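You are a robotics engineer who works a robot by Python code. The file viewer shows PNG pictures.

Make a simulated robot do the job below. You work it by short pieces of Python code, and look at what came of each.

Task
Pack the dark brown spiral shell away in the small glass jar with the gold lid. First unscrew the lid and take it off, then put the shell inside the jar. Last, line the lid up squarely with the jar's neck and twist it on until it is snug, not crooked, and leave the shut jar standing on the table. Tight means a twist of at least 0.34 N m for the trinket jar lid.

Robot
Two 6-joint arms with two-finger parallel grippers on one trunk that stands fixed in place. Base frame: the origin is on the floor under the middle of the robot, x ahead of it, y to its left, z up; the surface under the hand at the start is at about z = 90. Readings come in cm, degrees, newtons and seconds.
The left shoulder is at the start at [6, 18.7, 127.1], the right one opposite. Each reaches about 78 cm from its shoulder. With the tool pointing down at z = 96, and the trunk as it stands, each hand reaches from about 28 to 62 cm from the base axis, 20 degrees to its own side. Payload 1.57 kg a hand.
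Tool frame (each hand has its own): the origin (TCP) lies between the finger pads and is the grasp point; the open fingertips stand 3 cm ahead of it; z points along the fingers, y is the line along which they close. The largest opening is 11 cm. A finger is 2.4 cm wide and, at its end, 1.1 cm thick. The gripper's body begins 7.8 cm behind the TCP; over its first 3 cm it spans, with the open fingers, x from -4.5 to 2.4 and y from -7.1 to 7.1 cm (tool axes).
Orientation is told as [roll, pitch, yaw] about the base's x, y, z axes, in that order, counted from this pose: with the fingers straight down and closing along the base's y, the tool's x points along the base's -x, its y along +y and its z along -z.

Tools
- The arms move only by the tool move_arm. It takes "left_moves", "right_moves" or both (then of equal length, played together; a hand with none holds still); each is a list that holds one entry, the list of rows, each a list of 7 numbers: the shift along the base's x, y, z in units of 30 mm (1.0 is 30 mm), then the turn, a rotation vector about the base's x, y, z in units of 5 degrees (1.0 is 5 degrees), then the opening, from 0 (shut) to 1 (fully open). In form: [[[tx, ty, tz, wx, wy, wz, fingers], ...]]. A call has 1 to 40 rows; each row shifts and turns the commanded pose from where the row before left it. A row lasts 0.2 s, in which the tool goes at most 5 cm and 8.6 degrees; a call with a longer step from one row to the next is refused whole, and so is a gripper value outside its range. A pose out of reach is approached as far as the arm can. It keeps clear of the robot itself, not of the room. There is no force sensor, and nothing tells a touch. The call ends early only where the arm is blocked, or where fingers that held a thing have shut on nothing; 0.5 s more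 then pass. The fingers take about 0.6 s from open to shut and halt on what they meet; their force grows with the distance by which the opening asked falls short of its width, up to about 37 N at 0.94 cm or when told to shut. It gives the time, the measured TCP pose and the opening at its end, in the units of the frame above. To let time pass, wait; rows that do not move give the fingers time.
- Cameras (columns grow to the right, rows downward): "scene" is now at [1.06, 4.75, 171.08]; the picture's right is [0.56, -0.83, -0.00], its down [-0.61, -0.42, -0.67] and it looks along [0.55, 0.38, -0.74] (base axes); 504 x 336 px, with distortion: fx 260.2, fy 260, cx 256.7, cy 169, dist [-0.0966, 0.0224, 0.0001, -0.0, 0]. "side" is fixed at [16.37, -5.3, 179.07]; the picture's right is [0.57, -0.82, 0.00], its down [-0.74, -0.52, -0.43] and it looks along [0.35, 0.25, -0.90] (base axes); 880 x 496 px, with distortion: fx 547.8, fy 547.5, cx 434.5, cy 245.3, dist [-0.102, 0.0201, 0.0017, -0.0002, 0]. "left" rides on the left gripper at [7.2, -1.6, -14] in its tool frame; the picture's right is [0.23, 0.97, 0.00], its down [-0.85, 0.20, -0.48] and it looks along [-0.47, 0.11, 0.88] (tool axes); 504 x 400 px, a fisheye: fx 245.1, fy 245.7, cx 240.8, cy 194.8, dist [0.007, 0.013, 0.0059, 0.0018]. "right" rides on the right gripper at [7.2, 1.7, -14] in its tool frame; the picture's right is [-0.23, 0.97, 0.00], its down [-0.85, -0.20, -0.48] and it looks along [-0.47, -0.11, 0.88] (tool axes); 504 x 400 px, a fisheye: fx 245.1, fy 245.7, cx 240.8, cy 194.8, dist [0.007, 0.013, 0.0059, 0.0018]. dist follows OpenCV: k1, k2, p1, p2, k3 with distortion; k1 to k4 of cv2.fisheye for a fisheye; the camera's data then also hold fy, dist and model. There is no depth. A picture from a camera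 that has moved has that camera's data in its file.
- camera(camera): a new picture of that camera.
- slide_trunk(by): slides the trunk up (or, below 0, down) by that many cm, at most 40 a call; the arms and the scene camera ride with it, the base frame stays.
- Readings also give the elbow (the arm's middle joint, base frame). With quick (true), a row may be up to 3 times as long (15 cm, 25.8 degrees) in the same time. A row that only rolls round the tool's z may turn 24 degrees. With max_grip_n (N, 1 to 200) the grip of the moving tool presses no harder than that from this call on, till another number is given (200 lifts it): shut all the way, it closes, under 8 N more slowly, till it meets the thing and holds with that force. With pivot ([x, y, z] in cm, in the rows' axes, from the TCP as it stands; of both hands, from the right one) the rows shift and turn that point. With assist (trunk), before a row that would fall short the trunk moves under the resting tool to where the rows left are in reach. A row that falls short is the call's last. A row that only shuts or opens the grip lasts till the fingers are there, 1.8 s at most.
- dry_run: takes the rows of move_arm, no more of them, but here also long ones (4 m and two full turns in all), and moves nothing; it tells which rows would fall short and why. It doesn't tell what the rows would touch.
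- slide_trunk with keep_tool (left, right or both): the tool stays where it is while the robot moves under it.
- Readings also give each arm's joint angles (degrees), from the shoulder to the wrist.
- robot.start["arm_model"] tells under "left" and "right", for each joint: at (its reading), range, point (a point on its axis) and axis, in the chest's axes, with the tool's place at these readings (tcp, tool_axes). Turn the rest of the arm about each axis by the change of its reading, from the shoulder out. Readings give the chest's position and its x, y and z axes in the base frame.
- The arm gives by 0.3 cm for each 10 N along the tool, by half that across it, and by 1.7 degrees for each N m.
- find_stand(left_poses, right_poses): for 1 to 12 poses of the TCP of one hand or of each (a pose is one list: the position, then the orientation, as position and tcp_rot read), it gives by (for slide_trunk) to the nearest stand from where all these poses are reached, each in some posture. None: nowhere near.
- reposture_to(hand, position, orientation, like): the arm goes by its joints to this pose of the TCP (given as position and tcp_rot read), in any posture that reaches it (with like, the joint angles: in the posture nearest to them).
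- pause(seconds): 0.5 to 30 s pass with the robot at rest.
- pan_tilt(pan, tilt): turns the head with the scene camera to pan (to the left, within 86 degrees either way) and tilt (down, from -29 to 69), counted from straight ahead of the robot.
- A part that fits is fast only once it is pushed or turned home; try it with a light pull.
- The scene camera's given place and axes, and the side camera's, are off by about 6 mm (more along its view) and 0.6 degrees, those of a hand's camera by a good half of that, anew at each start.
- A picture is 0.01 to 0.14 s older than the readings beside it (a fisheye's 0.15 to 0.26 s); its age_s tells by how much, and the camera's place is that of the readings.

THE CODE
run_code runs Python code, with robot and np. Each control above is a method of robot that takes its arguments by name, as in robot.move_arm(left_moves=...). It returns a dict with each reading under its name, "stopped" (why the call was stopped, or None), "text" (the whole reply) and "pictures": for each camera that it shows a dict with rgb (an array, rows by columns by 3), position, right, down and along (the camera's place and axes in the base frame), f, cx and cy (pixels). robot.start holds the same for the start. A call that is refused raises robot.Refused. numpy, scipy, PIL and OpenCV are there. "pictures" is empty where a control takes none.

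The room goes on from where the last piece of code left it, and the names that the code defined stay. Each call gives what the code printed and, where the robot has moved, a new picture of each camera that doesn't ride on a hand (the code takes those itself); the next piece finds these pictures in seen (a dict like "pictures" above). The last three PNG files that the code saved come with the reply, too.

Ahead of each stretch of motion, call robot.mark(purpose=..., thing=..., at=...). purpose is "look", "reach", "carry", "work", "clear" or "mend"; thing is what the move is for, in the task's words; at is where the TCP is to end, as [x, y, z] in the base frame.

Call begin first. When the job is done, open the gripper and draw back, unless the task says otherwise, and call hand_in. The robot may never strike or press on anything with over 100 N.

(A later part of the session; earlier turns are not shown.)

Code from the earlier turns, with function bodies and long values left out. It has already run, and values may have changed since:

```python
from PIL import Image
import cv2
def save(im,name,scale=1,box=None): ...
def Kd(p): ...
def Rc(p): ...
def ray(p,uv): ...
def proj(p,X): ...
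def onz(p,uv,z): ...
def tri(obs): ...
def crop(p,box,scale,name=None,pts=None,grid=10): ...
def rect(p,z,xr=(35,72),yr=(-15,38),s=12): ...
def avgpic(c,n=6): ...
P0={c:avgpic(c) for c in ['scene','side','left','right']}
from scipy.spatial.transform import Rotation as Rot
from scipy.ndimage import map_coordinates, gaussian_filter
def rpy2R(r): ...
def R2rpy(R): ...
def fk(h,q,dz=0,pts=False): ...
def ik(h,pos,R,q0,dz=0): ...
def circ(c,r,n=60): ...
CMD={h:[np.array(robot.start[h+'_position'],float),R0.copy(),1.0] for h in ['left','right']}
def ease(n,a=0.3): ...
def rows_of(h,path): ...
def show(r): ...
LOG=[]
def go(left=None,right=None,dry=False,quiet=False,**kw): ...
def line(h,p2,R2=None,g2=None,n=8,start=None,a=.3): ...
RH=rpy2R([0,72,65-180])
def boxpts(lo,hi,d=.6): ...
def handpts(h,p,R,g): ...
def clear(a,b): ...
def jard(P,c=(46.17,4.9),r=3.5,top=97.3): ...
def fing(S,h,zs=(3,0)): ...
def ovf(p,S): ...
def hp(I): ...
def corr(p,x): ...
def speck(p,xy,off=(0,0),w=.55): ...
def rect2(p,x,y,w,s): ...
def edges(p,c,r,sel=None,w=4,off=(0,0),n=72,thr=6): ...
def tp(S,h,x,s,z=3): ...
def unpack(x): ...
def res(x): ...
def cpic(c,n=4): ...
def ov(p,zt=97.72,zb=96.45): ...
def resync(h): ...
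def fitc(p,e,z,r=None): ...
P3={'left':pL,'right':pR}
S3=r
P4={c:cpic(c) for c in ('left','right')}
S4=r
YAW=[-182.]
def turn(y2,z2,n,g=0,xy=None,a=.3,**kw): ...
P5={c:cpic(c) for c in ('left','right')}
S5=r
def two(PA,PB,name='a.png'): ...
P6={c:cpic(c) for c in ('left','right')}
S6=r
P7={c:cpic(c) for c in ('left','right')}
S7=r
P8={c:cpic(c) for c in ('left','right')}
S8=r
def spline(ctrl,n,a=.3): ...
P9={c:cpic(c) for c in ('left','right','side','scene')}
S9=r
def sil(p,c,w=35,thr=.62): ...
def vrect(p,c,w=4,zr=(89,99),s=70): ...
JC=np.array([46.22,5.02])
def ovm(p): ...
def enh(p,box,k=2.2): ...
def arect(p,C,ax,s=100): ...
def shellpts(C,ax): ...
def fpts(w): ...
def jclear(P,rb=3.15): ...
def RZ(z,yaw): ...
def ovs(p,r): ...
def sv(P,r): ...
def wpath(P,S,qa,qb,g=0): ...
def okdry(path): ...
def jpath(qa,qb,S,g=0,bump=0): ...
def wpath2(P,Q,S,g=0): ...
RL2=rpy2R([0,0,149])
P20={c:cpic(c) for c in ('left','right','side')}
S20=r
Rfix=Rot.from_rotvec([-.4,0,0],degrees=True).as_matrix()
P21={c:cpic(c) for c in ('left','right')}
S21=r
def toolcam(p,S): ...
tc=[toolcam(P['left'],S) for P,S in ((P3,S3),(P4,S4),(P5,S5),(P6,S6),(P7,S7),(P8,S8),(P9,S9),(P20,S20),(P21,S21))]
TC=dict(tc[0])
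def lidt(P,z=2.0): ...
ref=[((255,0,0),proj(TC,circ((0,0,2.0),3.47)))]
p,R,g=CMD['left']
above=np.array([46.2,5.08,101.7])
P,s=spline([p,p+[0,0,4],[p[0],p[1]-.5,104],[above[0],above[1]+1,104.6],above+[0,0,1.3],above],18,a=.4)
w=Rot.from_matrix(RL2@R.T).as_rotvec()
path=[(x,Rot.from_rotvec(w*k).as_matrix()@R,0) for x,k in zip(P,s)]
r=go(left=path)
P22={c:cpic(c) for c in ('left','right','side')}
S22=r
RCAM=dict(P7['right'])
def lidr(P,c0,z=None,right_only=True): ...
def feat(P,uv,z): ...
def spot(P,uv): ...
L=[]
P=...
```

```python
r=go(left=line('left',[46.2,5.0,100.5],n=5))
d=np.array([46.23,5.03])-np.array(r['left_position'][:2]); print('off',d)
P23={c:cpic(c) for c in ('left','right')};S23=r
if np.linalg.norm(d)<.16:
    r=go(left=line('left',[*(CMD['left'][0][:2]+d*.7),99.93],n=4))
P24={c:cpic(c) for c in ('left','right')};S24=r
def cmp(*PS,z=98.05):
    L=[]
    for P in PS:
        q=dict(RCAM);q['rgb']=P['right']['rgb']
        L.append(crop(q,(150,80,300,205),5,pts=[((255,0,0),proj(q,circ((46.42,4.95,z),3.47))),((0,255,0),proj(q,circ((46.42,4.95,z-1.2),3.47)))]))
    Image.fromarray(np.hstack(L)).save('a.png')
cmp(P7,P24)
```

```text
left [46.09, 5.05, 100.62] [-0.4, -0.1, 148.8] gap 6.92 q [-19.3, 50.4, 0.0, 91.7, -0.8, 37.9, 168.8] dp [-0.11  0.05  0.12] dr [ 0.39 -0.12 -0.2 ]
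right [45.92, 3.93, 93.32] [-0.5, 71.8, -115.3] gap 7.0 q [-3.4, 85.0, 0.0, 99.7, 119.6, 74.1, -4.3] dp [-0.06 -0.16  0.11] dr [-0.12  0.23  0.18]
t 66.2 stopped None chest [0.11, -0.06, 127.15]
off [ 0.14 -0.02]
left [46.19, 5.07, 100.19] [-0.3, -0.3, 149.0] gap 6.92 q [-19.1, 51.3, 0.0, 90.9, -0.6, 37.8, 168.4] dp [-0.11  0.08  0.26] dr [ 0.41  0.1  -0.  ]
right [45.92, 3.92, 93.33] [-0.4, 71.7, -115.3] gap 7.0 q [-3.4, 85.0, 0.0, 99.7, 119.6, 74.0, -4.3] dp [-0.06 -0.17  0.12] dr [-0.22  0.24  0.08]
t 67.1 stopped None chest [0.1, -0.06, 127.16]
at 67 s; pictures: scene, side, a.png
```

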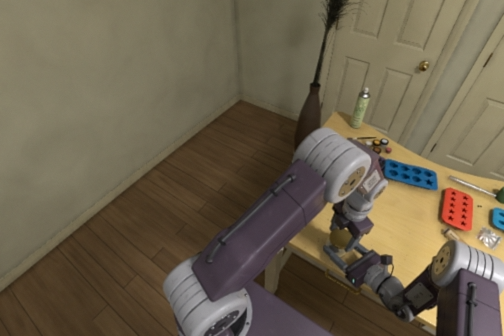

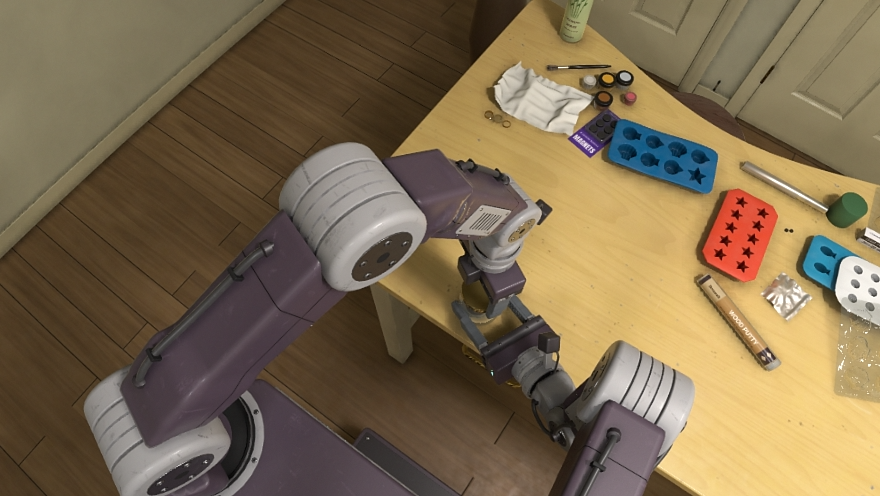

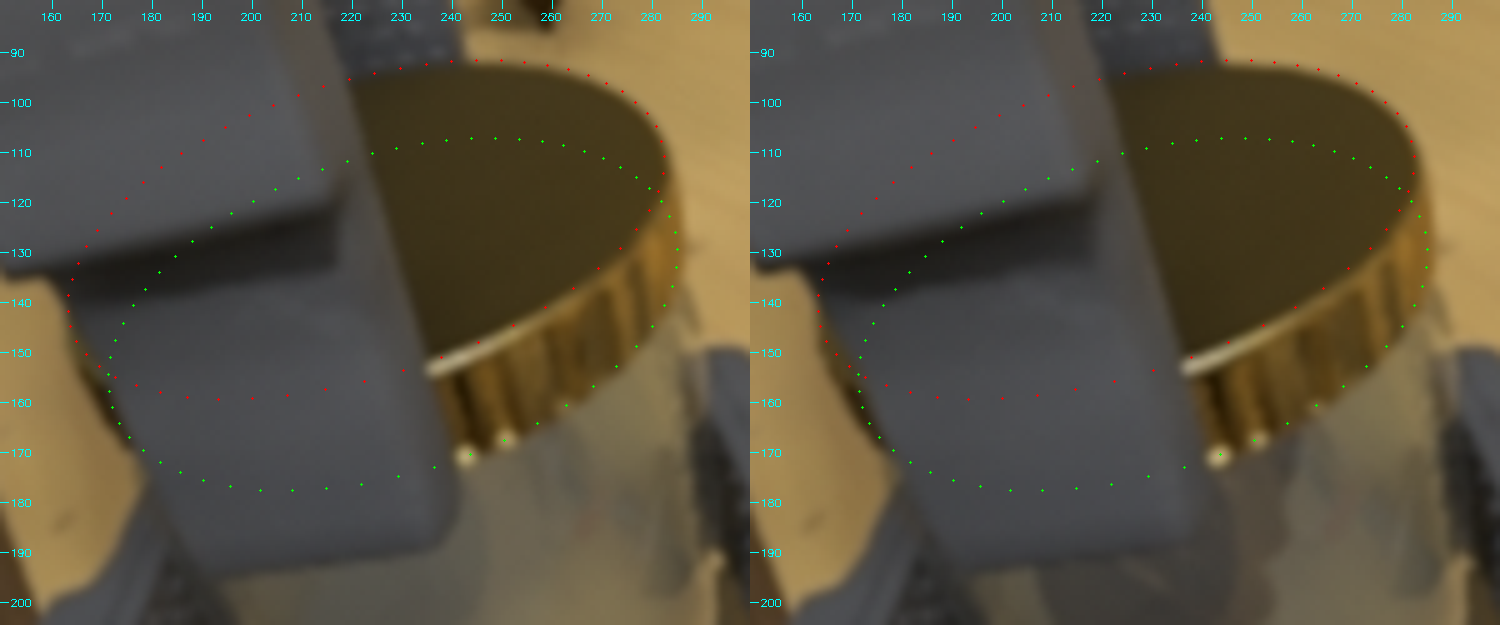

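```python
YAW[0]=149.
robot.mark(purpose='work',thing='gold lid: screw on until snug',at=[46.22,5.04,99.8])
r=turn(-62,99.72,30,xy=[46.27,5.0],a=.15)
P25={c:cpic(c) for c in ('left','right')};S25=r
cmp(P4,P25,z=97.72)
print(lidt(P25))
```

```text
left [46.3, 5.12, 99.76] [-0.4, -0.1, -61.6] gap 6.86 q [-18.6, 51.9, 0.0, 90.8, 0.6, 37.4, -43.4] dp [0.03 0.12 0.04] dr [-0.28  0.31  0.4 ]
right [45.79, 3.9, 93.22] [-0.1, 71.8, -115.6] gap 7.0 q [-3.6, 85.0, 0.0, 100.3, 120.5, 74.4, -4.9] dp [-0.19 -0.19  0.01] dr [-0.17  0.11 -0.5 ]
t 74.4 stopped None chest [0.09, -0.07, 127.15]
(array([-0.149,  0.011,  3.5  ]), np.float64(0.035), 26)
at 74 s; pictures: scene, side, a.png
```

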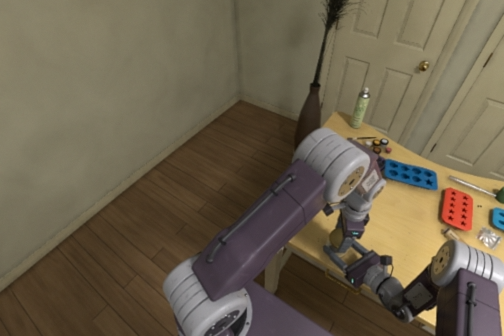

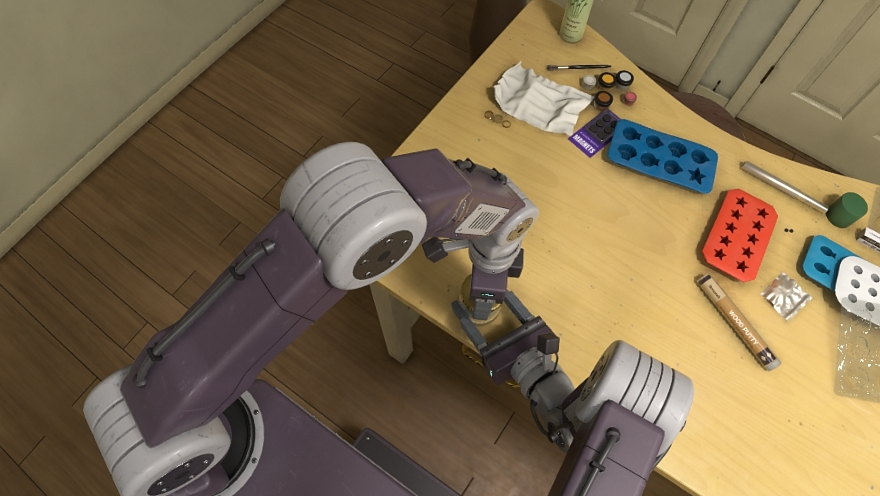

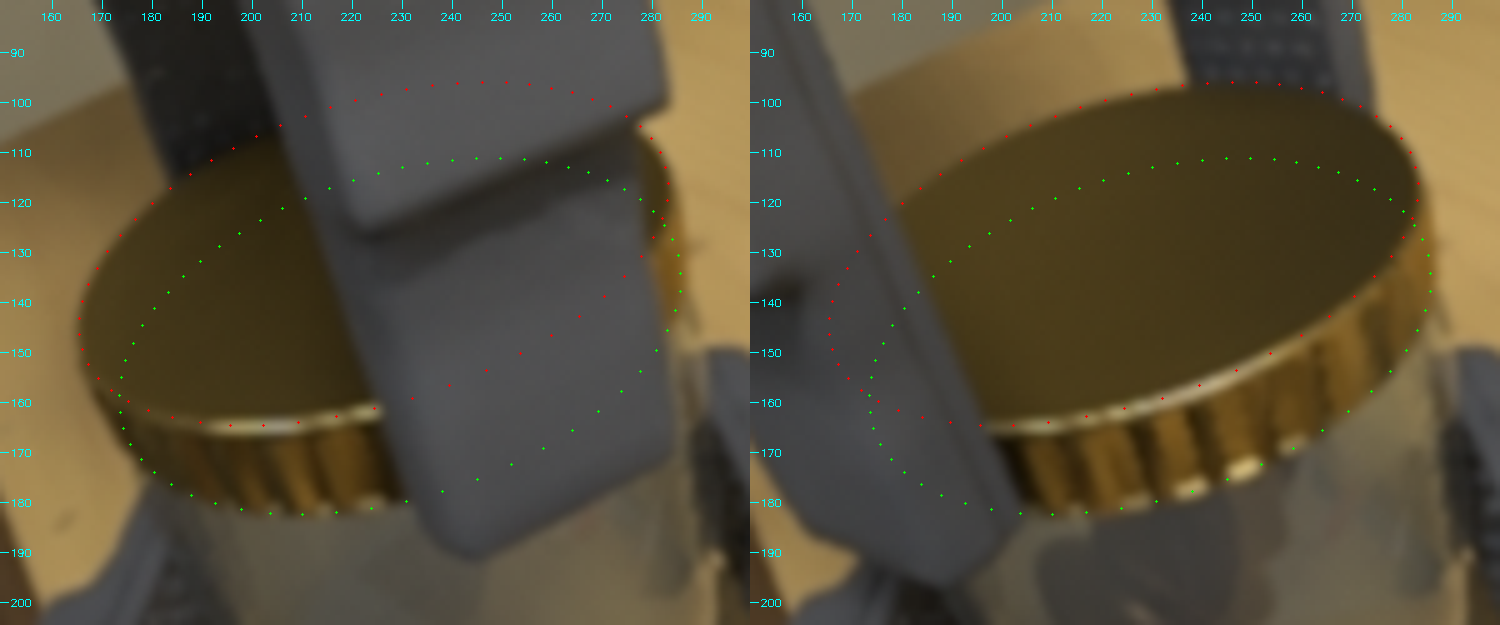

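```python
Image.fromarray(np.vstack([np.hstack([crop(P['left'],(170,100,310,230),5),crop(P['right'],(170,120,310,250),5)]) for P in (P24,P25)])).save('a.png')
for c,l in LOG:
    print(l['time'],[np.round(Rot.from_matrix(rpy2R(l[h+'_tcp_rot'])@c[h][1].T).as_rotvec(degrees=True)[2],2) for h in ('left','right')],l['left_finger_gap'])
print(r['text'])
```

```text
6.6 [np.float64(0.1), np.float64(0.19)] 8.92
8.8 [np.float64(0.1), np.float64(0.2)] 8.92
10.5 [np.float64(0.1), np.float64(0.08)] 8.92
12.3 [np.float64(-0.1), np.float64(0.08)] 6.84
14.9 [np.float64(0.1), np.float64(0.18)] 6.84
20.1 [np.float64(-0.3), np.float64(0.1)] 6.84
23.3 [np.float64(-0.1), np.float64(0.08)] 6.84
24.2 [np.float64(-0.1), np.float64(0.08)] 6.84
28.0 [np.float64(-0.1), np.float64(0.18)] 6.84
28.7 [np.float64(-0.1), np.float64(0.08)] 8.25
31.8 [np.float64(0.02), np.float64(0.08)] 6.1
36.2 [np.float64(0.03), np.float64(0.08)] 5.17
37.9 [np.float64(-0.13), np.float64(0.08)] 3.36
39.1 [np.float64(-0.0), np.float64(0.08)] 2.32
40.3 [np.float64(-0.1), np.float64(0.08)] 2.32
43.6 [np.float64(22.53), np.float64(0.08)] 2.32
44.7 [np.float64(14.98), np.float64(0.08)] 2.32
48.4 [np.float64(-0.1), np.float64(0.08)] 2.32
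50.5 [np.float64(-0.1), np.float64(0.08)] 2.32
51.1 [np.float64(-0.1), np.float64(0.08)] 2.74
56.6 [np.float64(-0.1), np.float64(-0.11)] 8.85
58.3 [np.float64(-0.2), np.float64(-0.11)] 8.24
60.7 [np.float64(-0.2), np.float64(-0.01)] 6.92
64.8 [np.float64(-0.2), np.float64(0.18)] 6.92
66.2 [np.float64(-0.2), np.float64(0.18)] 6.92
67.1 [np.float64(-0.0), np.float64(0.08)] 6.92
74.4 [np.float64(0.4), np.float64(-0.5)] 6.86
time: 74.4
left_position: [46.3, 5.12, 99.76]
left_tcp_rot: [-0.4, -0.1, -61.6]
left_finger_gap: 6.86
left_joint angles: [-18.6, 51.9, 0.0, 90.8, 0.6, 37.4, -43.4]
left_elbow: [29.29, 11.08, 142.12]
right_position: [45.79, 3.9, 93.22]
right_tcp_rot: [-0.1, 71.8, -115.6]
right_finger_gap: 7.0
right_joint angles: [-3.6, 85.0, 0.0, 100.3, 120.5, 74.4, -4.9]
right_elbow: [34.67, -16.85, 126.4]
left joints allow a turn about the tool's z of: [130.0, -210.0]
trunk travel left (down, up): [-79.9, 19.1]
chest position: [0.09, -0.07, 127.15]
chest axes: [[1.0, 0.0, -0.0016], [0.0, 1.0, 0.0002], [0.0016, -0.0002, 1.0]]
head pan, tilt: [34.4, 47.8]
at 74 s; pictures: a.png
```

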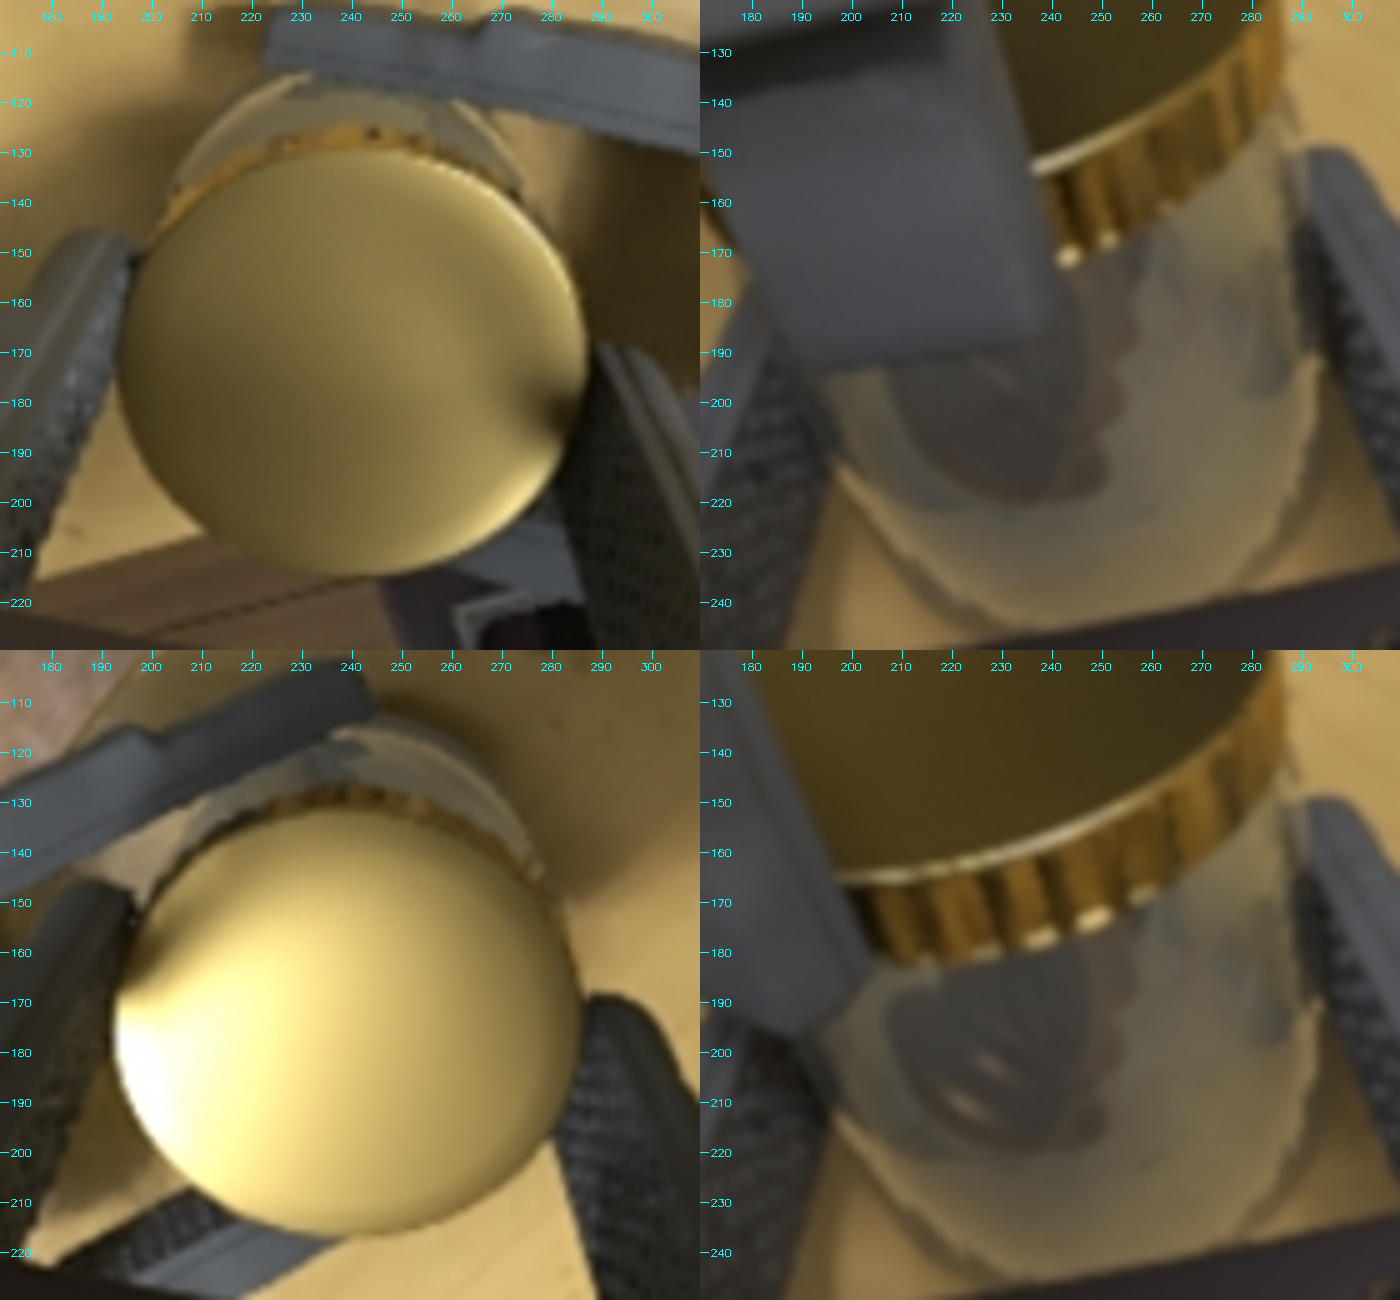

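```python
def strip(P):
    q=dict(RCAM); a=np.radians(np.arange(-150,-45,.1)); z=np.arange(97.9,96.2,-.015); Z,A=np.meshgrid(z,a,indexing='ij')
    uv=proj(q,np.c_[46.42+3.47*np.cos(A.ravel()),4.95+3.47*np.sin(A.ravel()),Z.ravel()]).reshape(*Z.shape,2).astype(np.float32)
    I=cv2.remap(np.clip(P['right']['rgb']*1.4,0,255).astype(np.uint8),uv[...,0],uv[...,1],cv2.INTER_CUBIC); I[-10:,::50]=(0,255,255); return I
r=turn(-65,99.70,4,max_grip_n=28)
P26={c:cpic(c) for c in ('left','right')};S26=r
Image.fromarray(np.vstack([strip(P) for P in (P25,P26)])).save('a.png'); print(lidt(P26))
```

```text
left [46.34, 5.1, 99.75] [-0.5, -0.1, -64.2] gap 6.81 q [-18.6, 52.0, 0.0, 90.6, 0.7, 37.5, -46.1] dp [0.07 0.1  0.05] dr [-0.3   0.41  0.8 ]
right [45.81, 3.89, 93.22] [-0.1, 71.7, -116.1] gap 7.0 q [-3.8, 85.0, 0.0, 100.7, 121.3, 74.6, -5.2] dp [-0.17 -0.2   0.01] dr [-0.26  0.16 -1.  ]
t 75.5 stopped None chest [0.23, 0.05, 127.11]
(array([-0.158,  0.01 ,  3.5  ]), np.float64(0.043), 26)
at 75 s; pictures: scene, side, a.png
```

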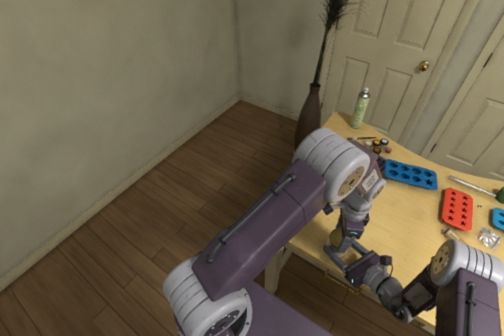

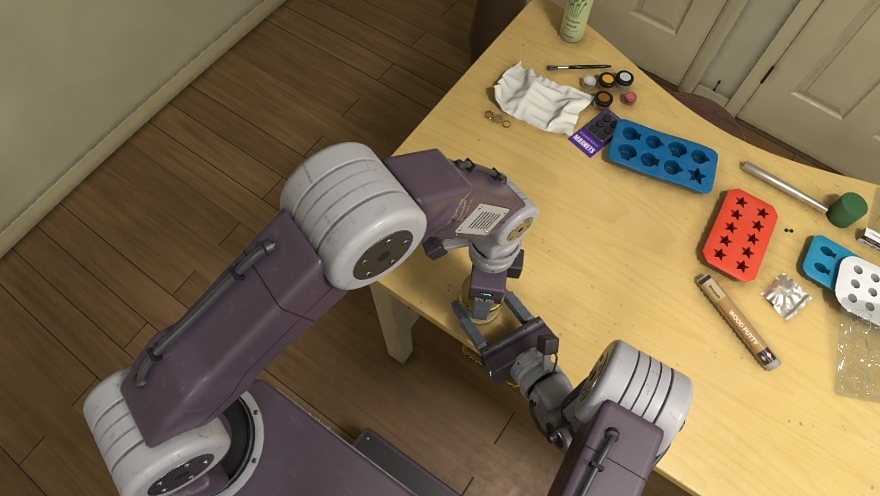

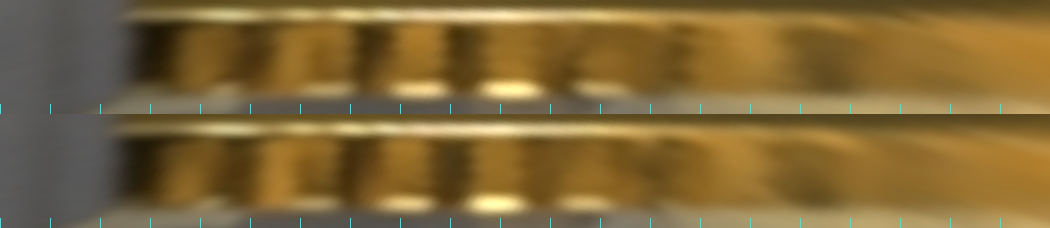

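```python
r=turn(-67,99.70,3)
P27={c:cpic(c) for c in ('left','right')};S27=r
Image.fromarray(np.vstack([strip(P) for P in (P4,P25,P26,P27)])).save('b.png'); print(lidt(P27))
cmp(P4,P27,z=97.72)
```

```text
left [46.35, 5.11, 99.76] [-0.4, -0.2, -66.0] gap 6.81 q [-18.7, 51.9, 0.0, 90.8, 0.4, 37.3, -47.8] dp [0.08 0.11 0.06] dr [-0.34  0.29  1.  ]
right [45.84, 3.91, 93.22] [0.2, 71.8, -115.8] gap 7.0 q [-3.7, 85.0, 0.0, 100.6, 121.3, 74.8, -5.3] dp [-0.14 -0.18  0.01] dr [-0.21  0.03 -0.99]
t 76.3 stopped None chest [0.28, 0.06, 127.11]
(array([-0.152,  0.011,  3.5  ]), np.float64(0.036), 26)
at 76 s; pictures: scene, side, b.png, a.png
```

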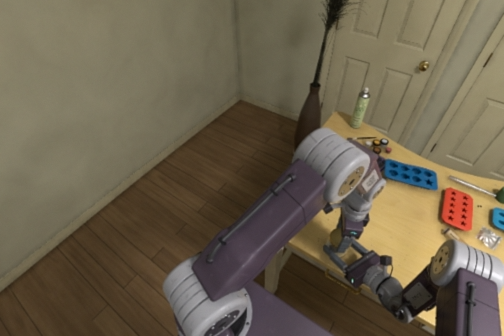

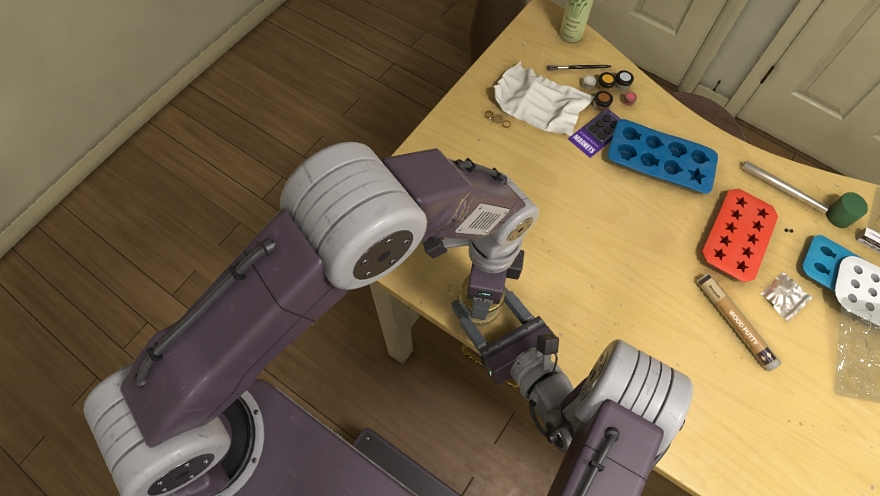

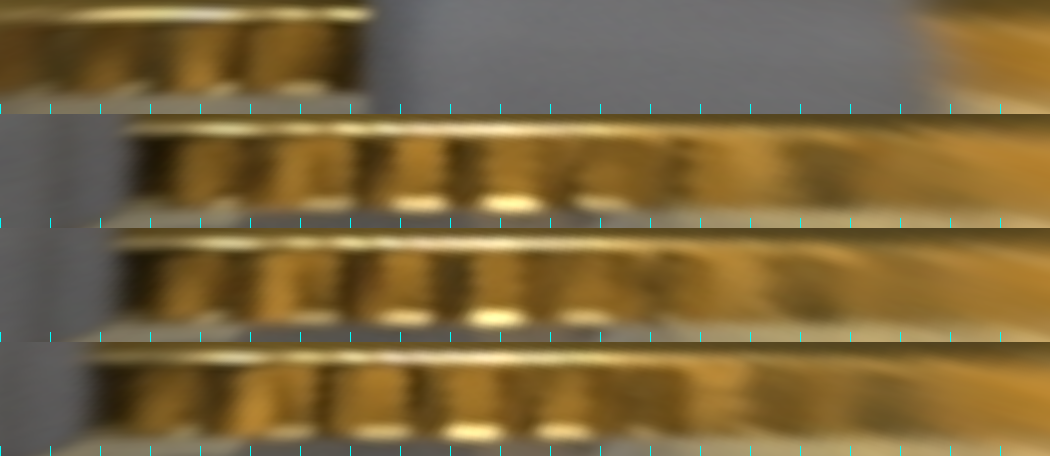

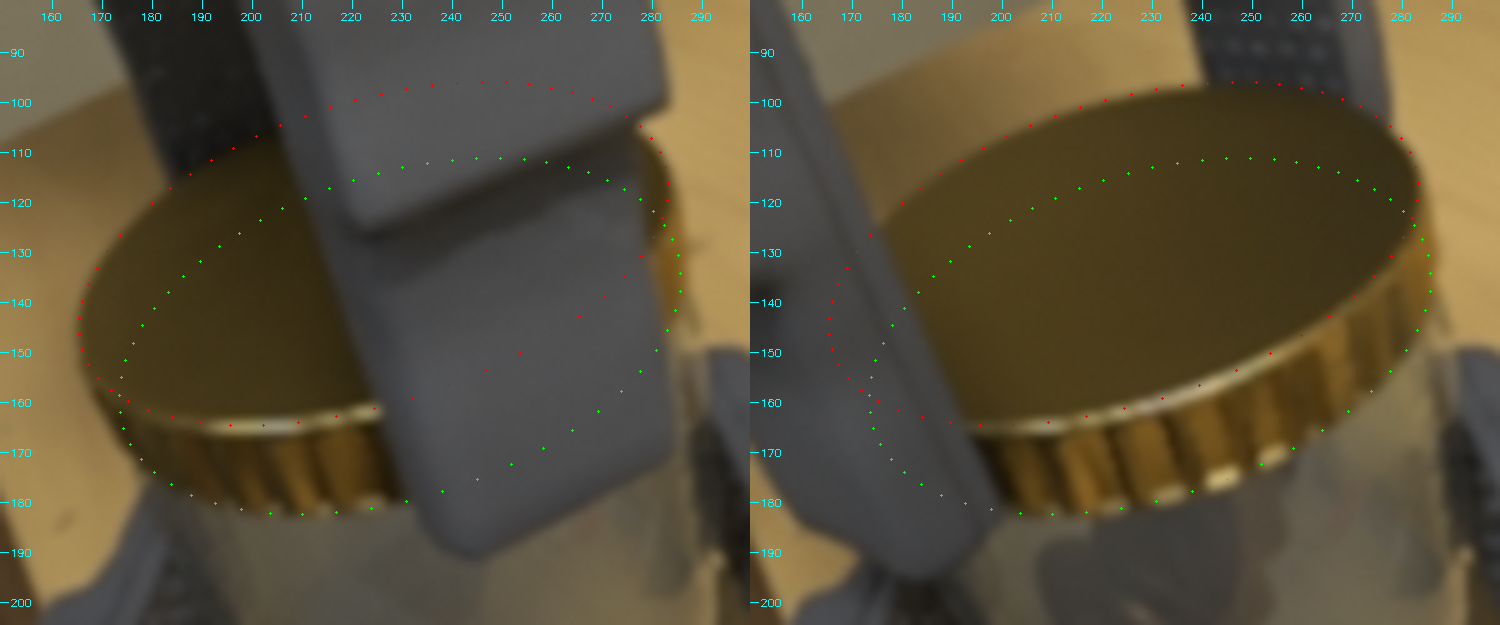

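```python
def shift(A,B,box):
    a=A['rgb'].mean(2).astype(np.float32);b=B['rgb'].mean(2).astype(np.float32)
    W=np.array([[1,0,box[0]],[0,1,box[1]]],np.float32)
    cc,W=cv2.findTransformECC(a[box[1]:box[3],box[0]:box[2]].copy(),b,W,cv2.MOTION_TRANSLATION,(3,100,1e-6),None,1)
    return np.round(W[:,2]-box[:2],2),round(cc,3)
PS=(P24,P25,P26,P27)
for A,B in zip(PS,PS[1:]):
    print('shell',shift(A['right'],B['right'],(203,190,260,225)),'background',shift(A['right'],B['right'],(345,25,440,75)))
box=(195,170,275,230)
Image.fromarray(np.vstack([np.hstack([crop(enh(P['right'],box,3),box,8) for P in pp]) for pp in (PS[:2],PS[2:])])).save('a.png')
box=(190,105,300,165)
Image.fromarray(np.vstack([crop(P['left'],box,8) for P in PS[1:]])).save('b.png')
```

```text
shell (array([0.4 , 0.52]), 0.945) background (array([-2.25, -0.35]), 0.996)
shell (array([ 0.02, -0.  ]), 0.996) background (array([-2.27, -0.36]), 0.997)
shell (array([-0.03, -0.02]), 0.996) background (array([-0.07,  0.29]), 0.998)
at 76 s; pictures: a.png, b.png
```

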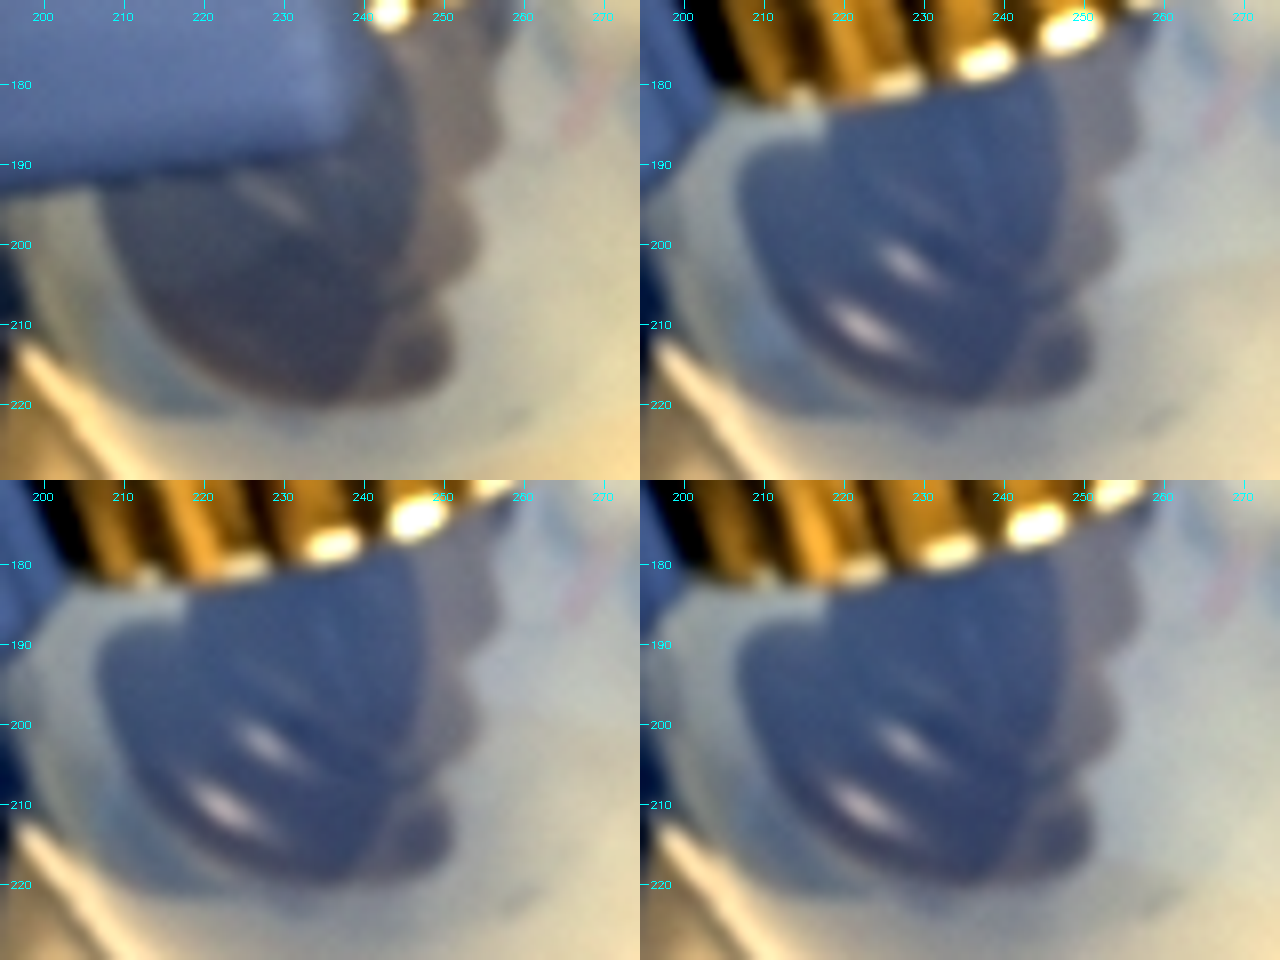

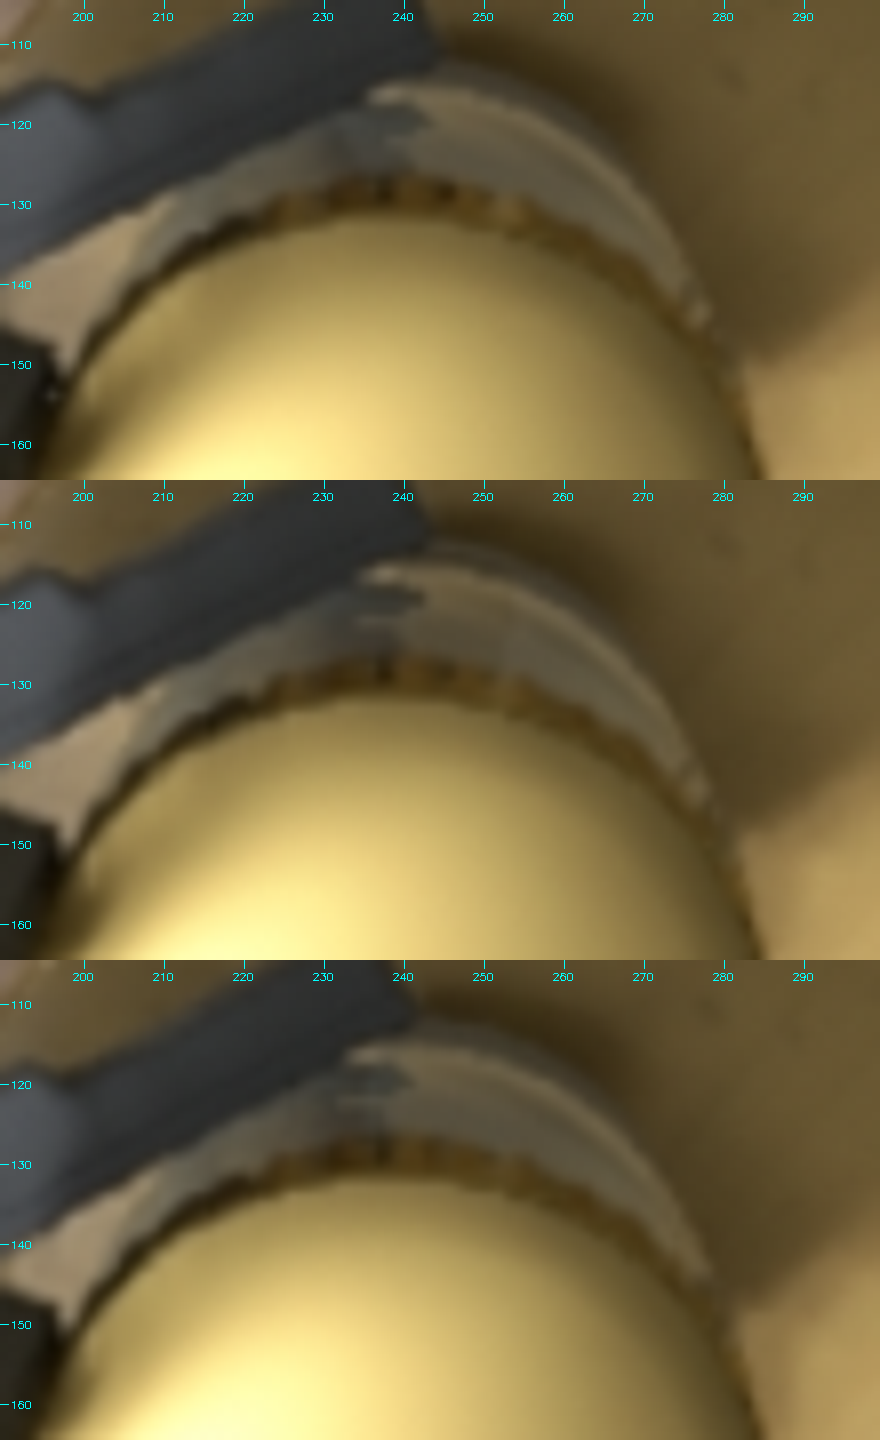

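```python
p,R,g=CMD['left']; pr_,Rr,gr=CMD['right']
le=p+np.array([-1,6,14]); re=pr_-RH[:,2]*10+[0,0,2]
P,s=spline([p,p+[0,0,7],le],12,a=.35)
Lp=[(x,R,9/11) for x in P]
Rp=[(pr_,Rr,7.3/11),(pr_,Rr,8.6/11),(pr_,Rr,10/11),(pr_,Rr,10/11)]+[(a,b,10/11) for a,b,c in line('right',re,n=8,a=.4)]
print([round(clear(a,b)[0],1) for a,b in zip(Lp,Rp)])
t=robot.dry_run(left_moves=[rows_of('left',Lp)],right_moves=[rows_of('right',Rp)])['text']; print(t)
if t.startswith('every row'):
    robot.mark(purpose='clear',thing='gold lid and shut jar',at=[float(x) for x in le])
    r=go(left=[(p,R,9/11)])
    P28={c:cpic(c) for c in ('left','right')}
    r=go(left=Lp,right=Rp)
    P29={c:cpic(c) for c in ('left','right','side')}
    crop(P29['right'],(160,40,330,200),6,'a.png');save(P29['left']['rgb'],'b.png',2)
    Image.fromarray(np.hstack([crop(P['side'],(447,262,517,332),8) for P in (P0,P29)])).save('c.png')
```

```text
[np.float64(1.0), np.float64(2.1), np.float64(3.2), np.float64(4.4), np.float64(6.0), np.float64(7.9), np.float64(9.3), np.float64(10.6), np.float64(12.0), np.float64(13.1), np.float64(13.9), np.float64(14.2)]
every row is in reach
left [46.17, 4.94, 99.79] [-0.4, 0.0, -66.7] gap 9.01 q [-18.8, 51.8, 0.0, 91.0, 0.3, 37.4, -48.1] dp [-0.1  -0.06  0.09] dr [-0.16  0.37  0.3 ]
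right [45.77, 3.9, 93.26] [-0.1, 71.7, -115.2] gap 7.0 q [-3.4, 85.0, 0.0, 99.8, 119.7, 74.1, -4.4] dp [-0.21 -0.19  0.05] dr [-0.26  0.16 -0.1 ]
t 77.0 stopped None chest [0.27, 0.06, 127.11]
left [45.25, 11.0, 113.73] [-0.3, -0.1, -66.9] gap 9.01 q [-11.0, 30.7, 0.0, 94.8, 0.3, 54.7, -56.0] dp [-0.02  0.    0.03] dr [-0.21  0.24  0.1 ]
right [41.72, -4.73, 98.42] [-0.3, 71.9, -115.3] gap 9.98 q [14.8, 75.1, 0.0, 116.3, 103.7, 74.3, -11.7] dp [-0.24 -0.2   0.12] dr [-0.05  0.13 -0.01]
t 79.7 stopped None chest [0.22, 0.03, 127.11]
at 80 s; pictures: scene, side, a.png, b.png, c.png
```

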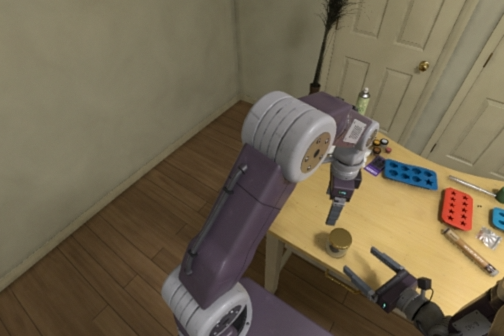

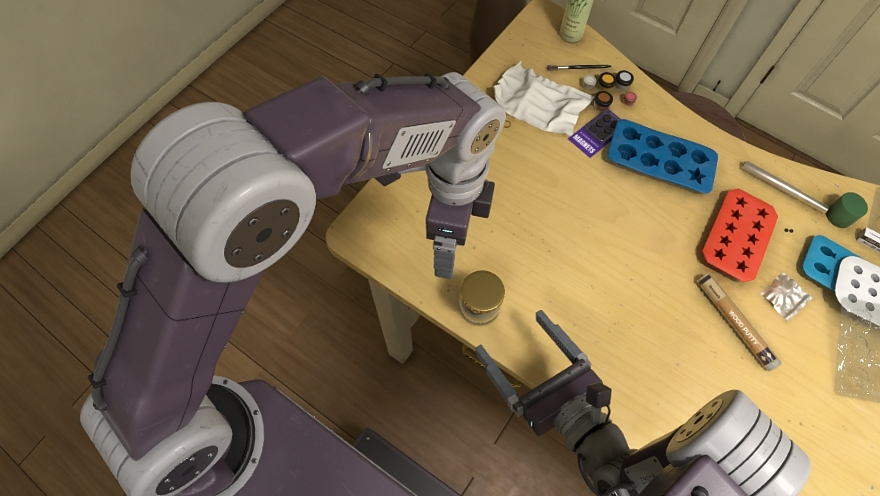

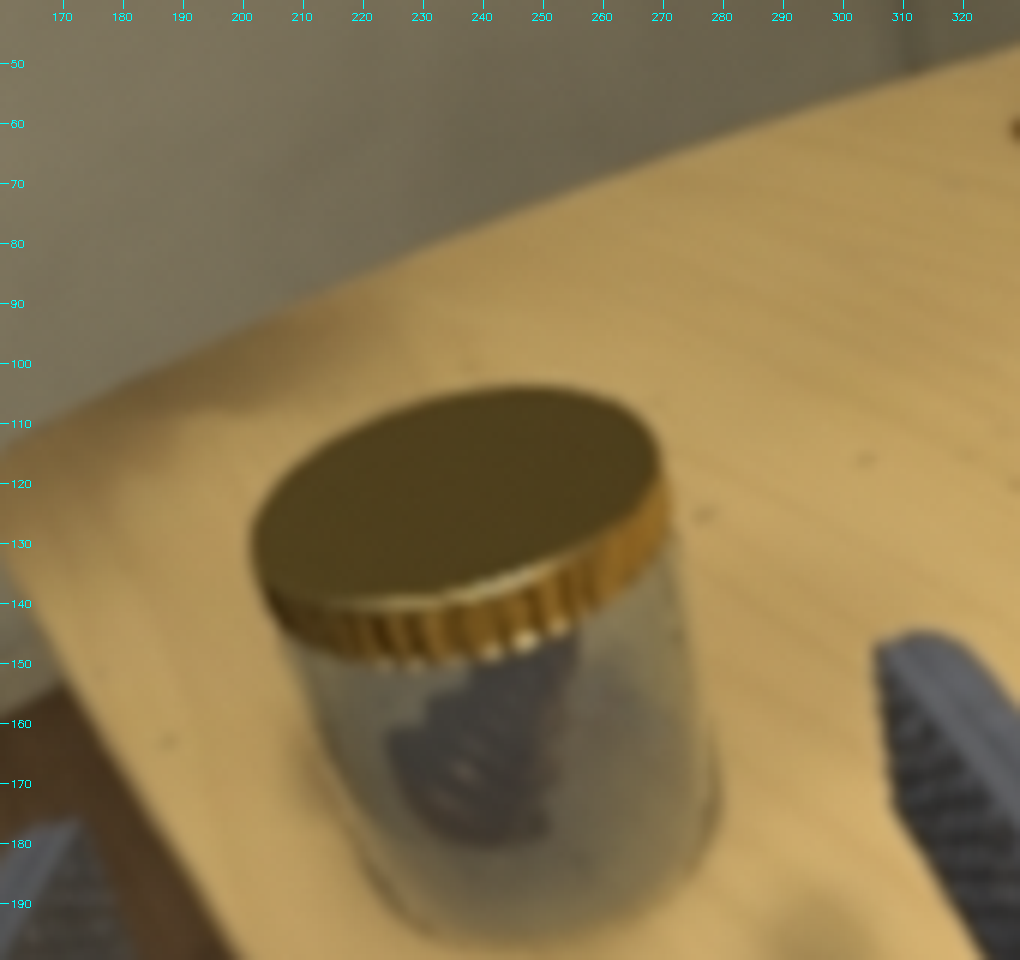

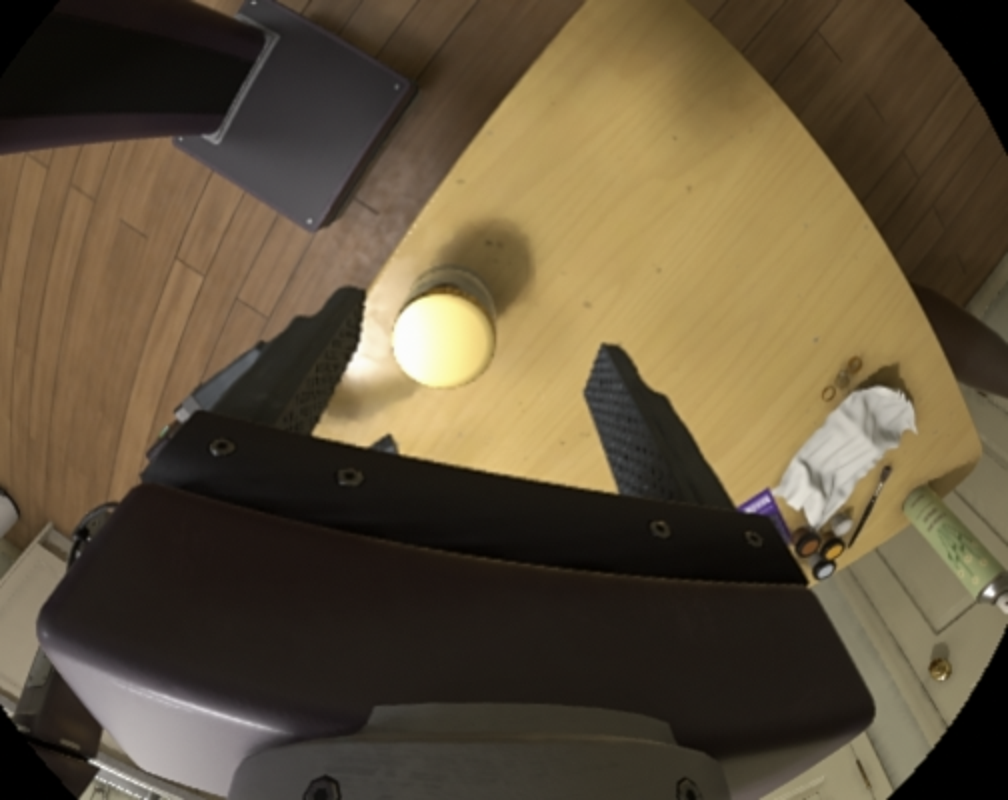

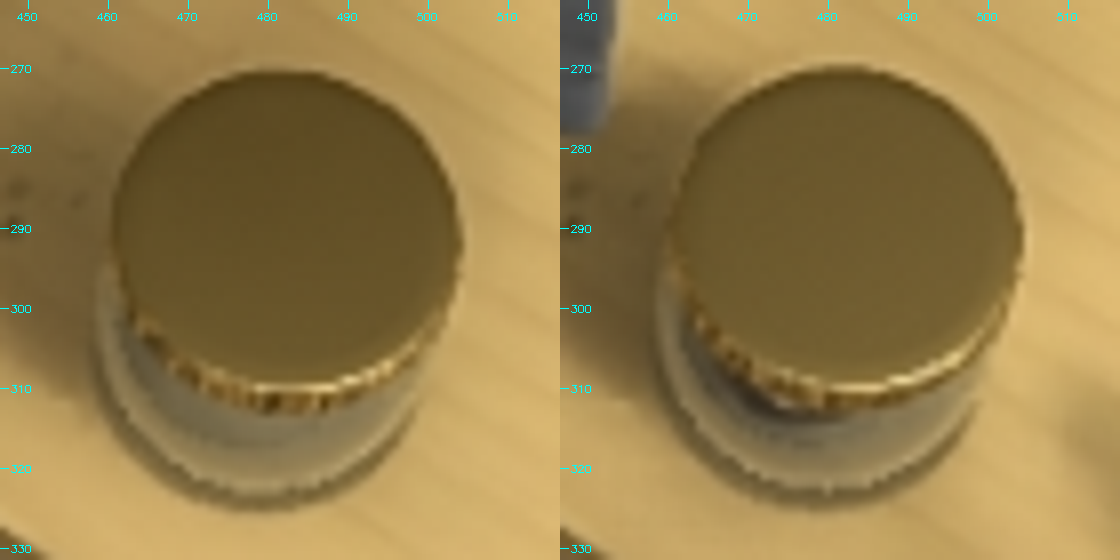

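Request:
hand_in()

```text
Handed in.
```

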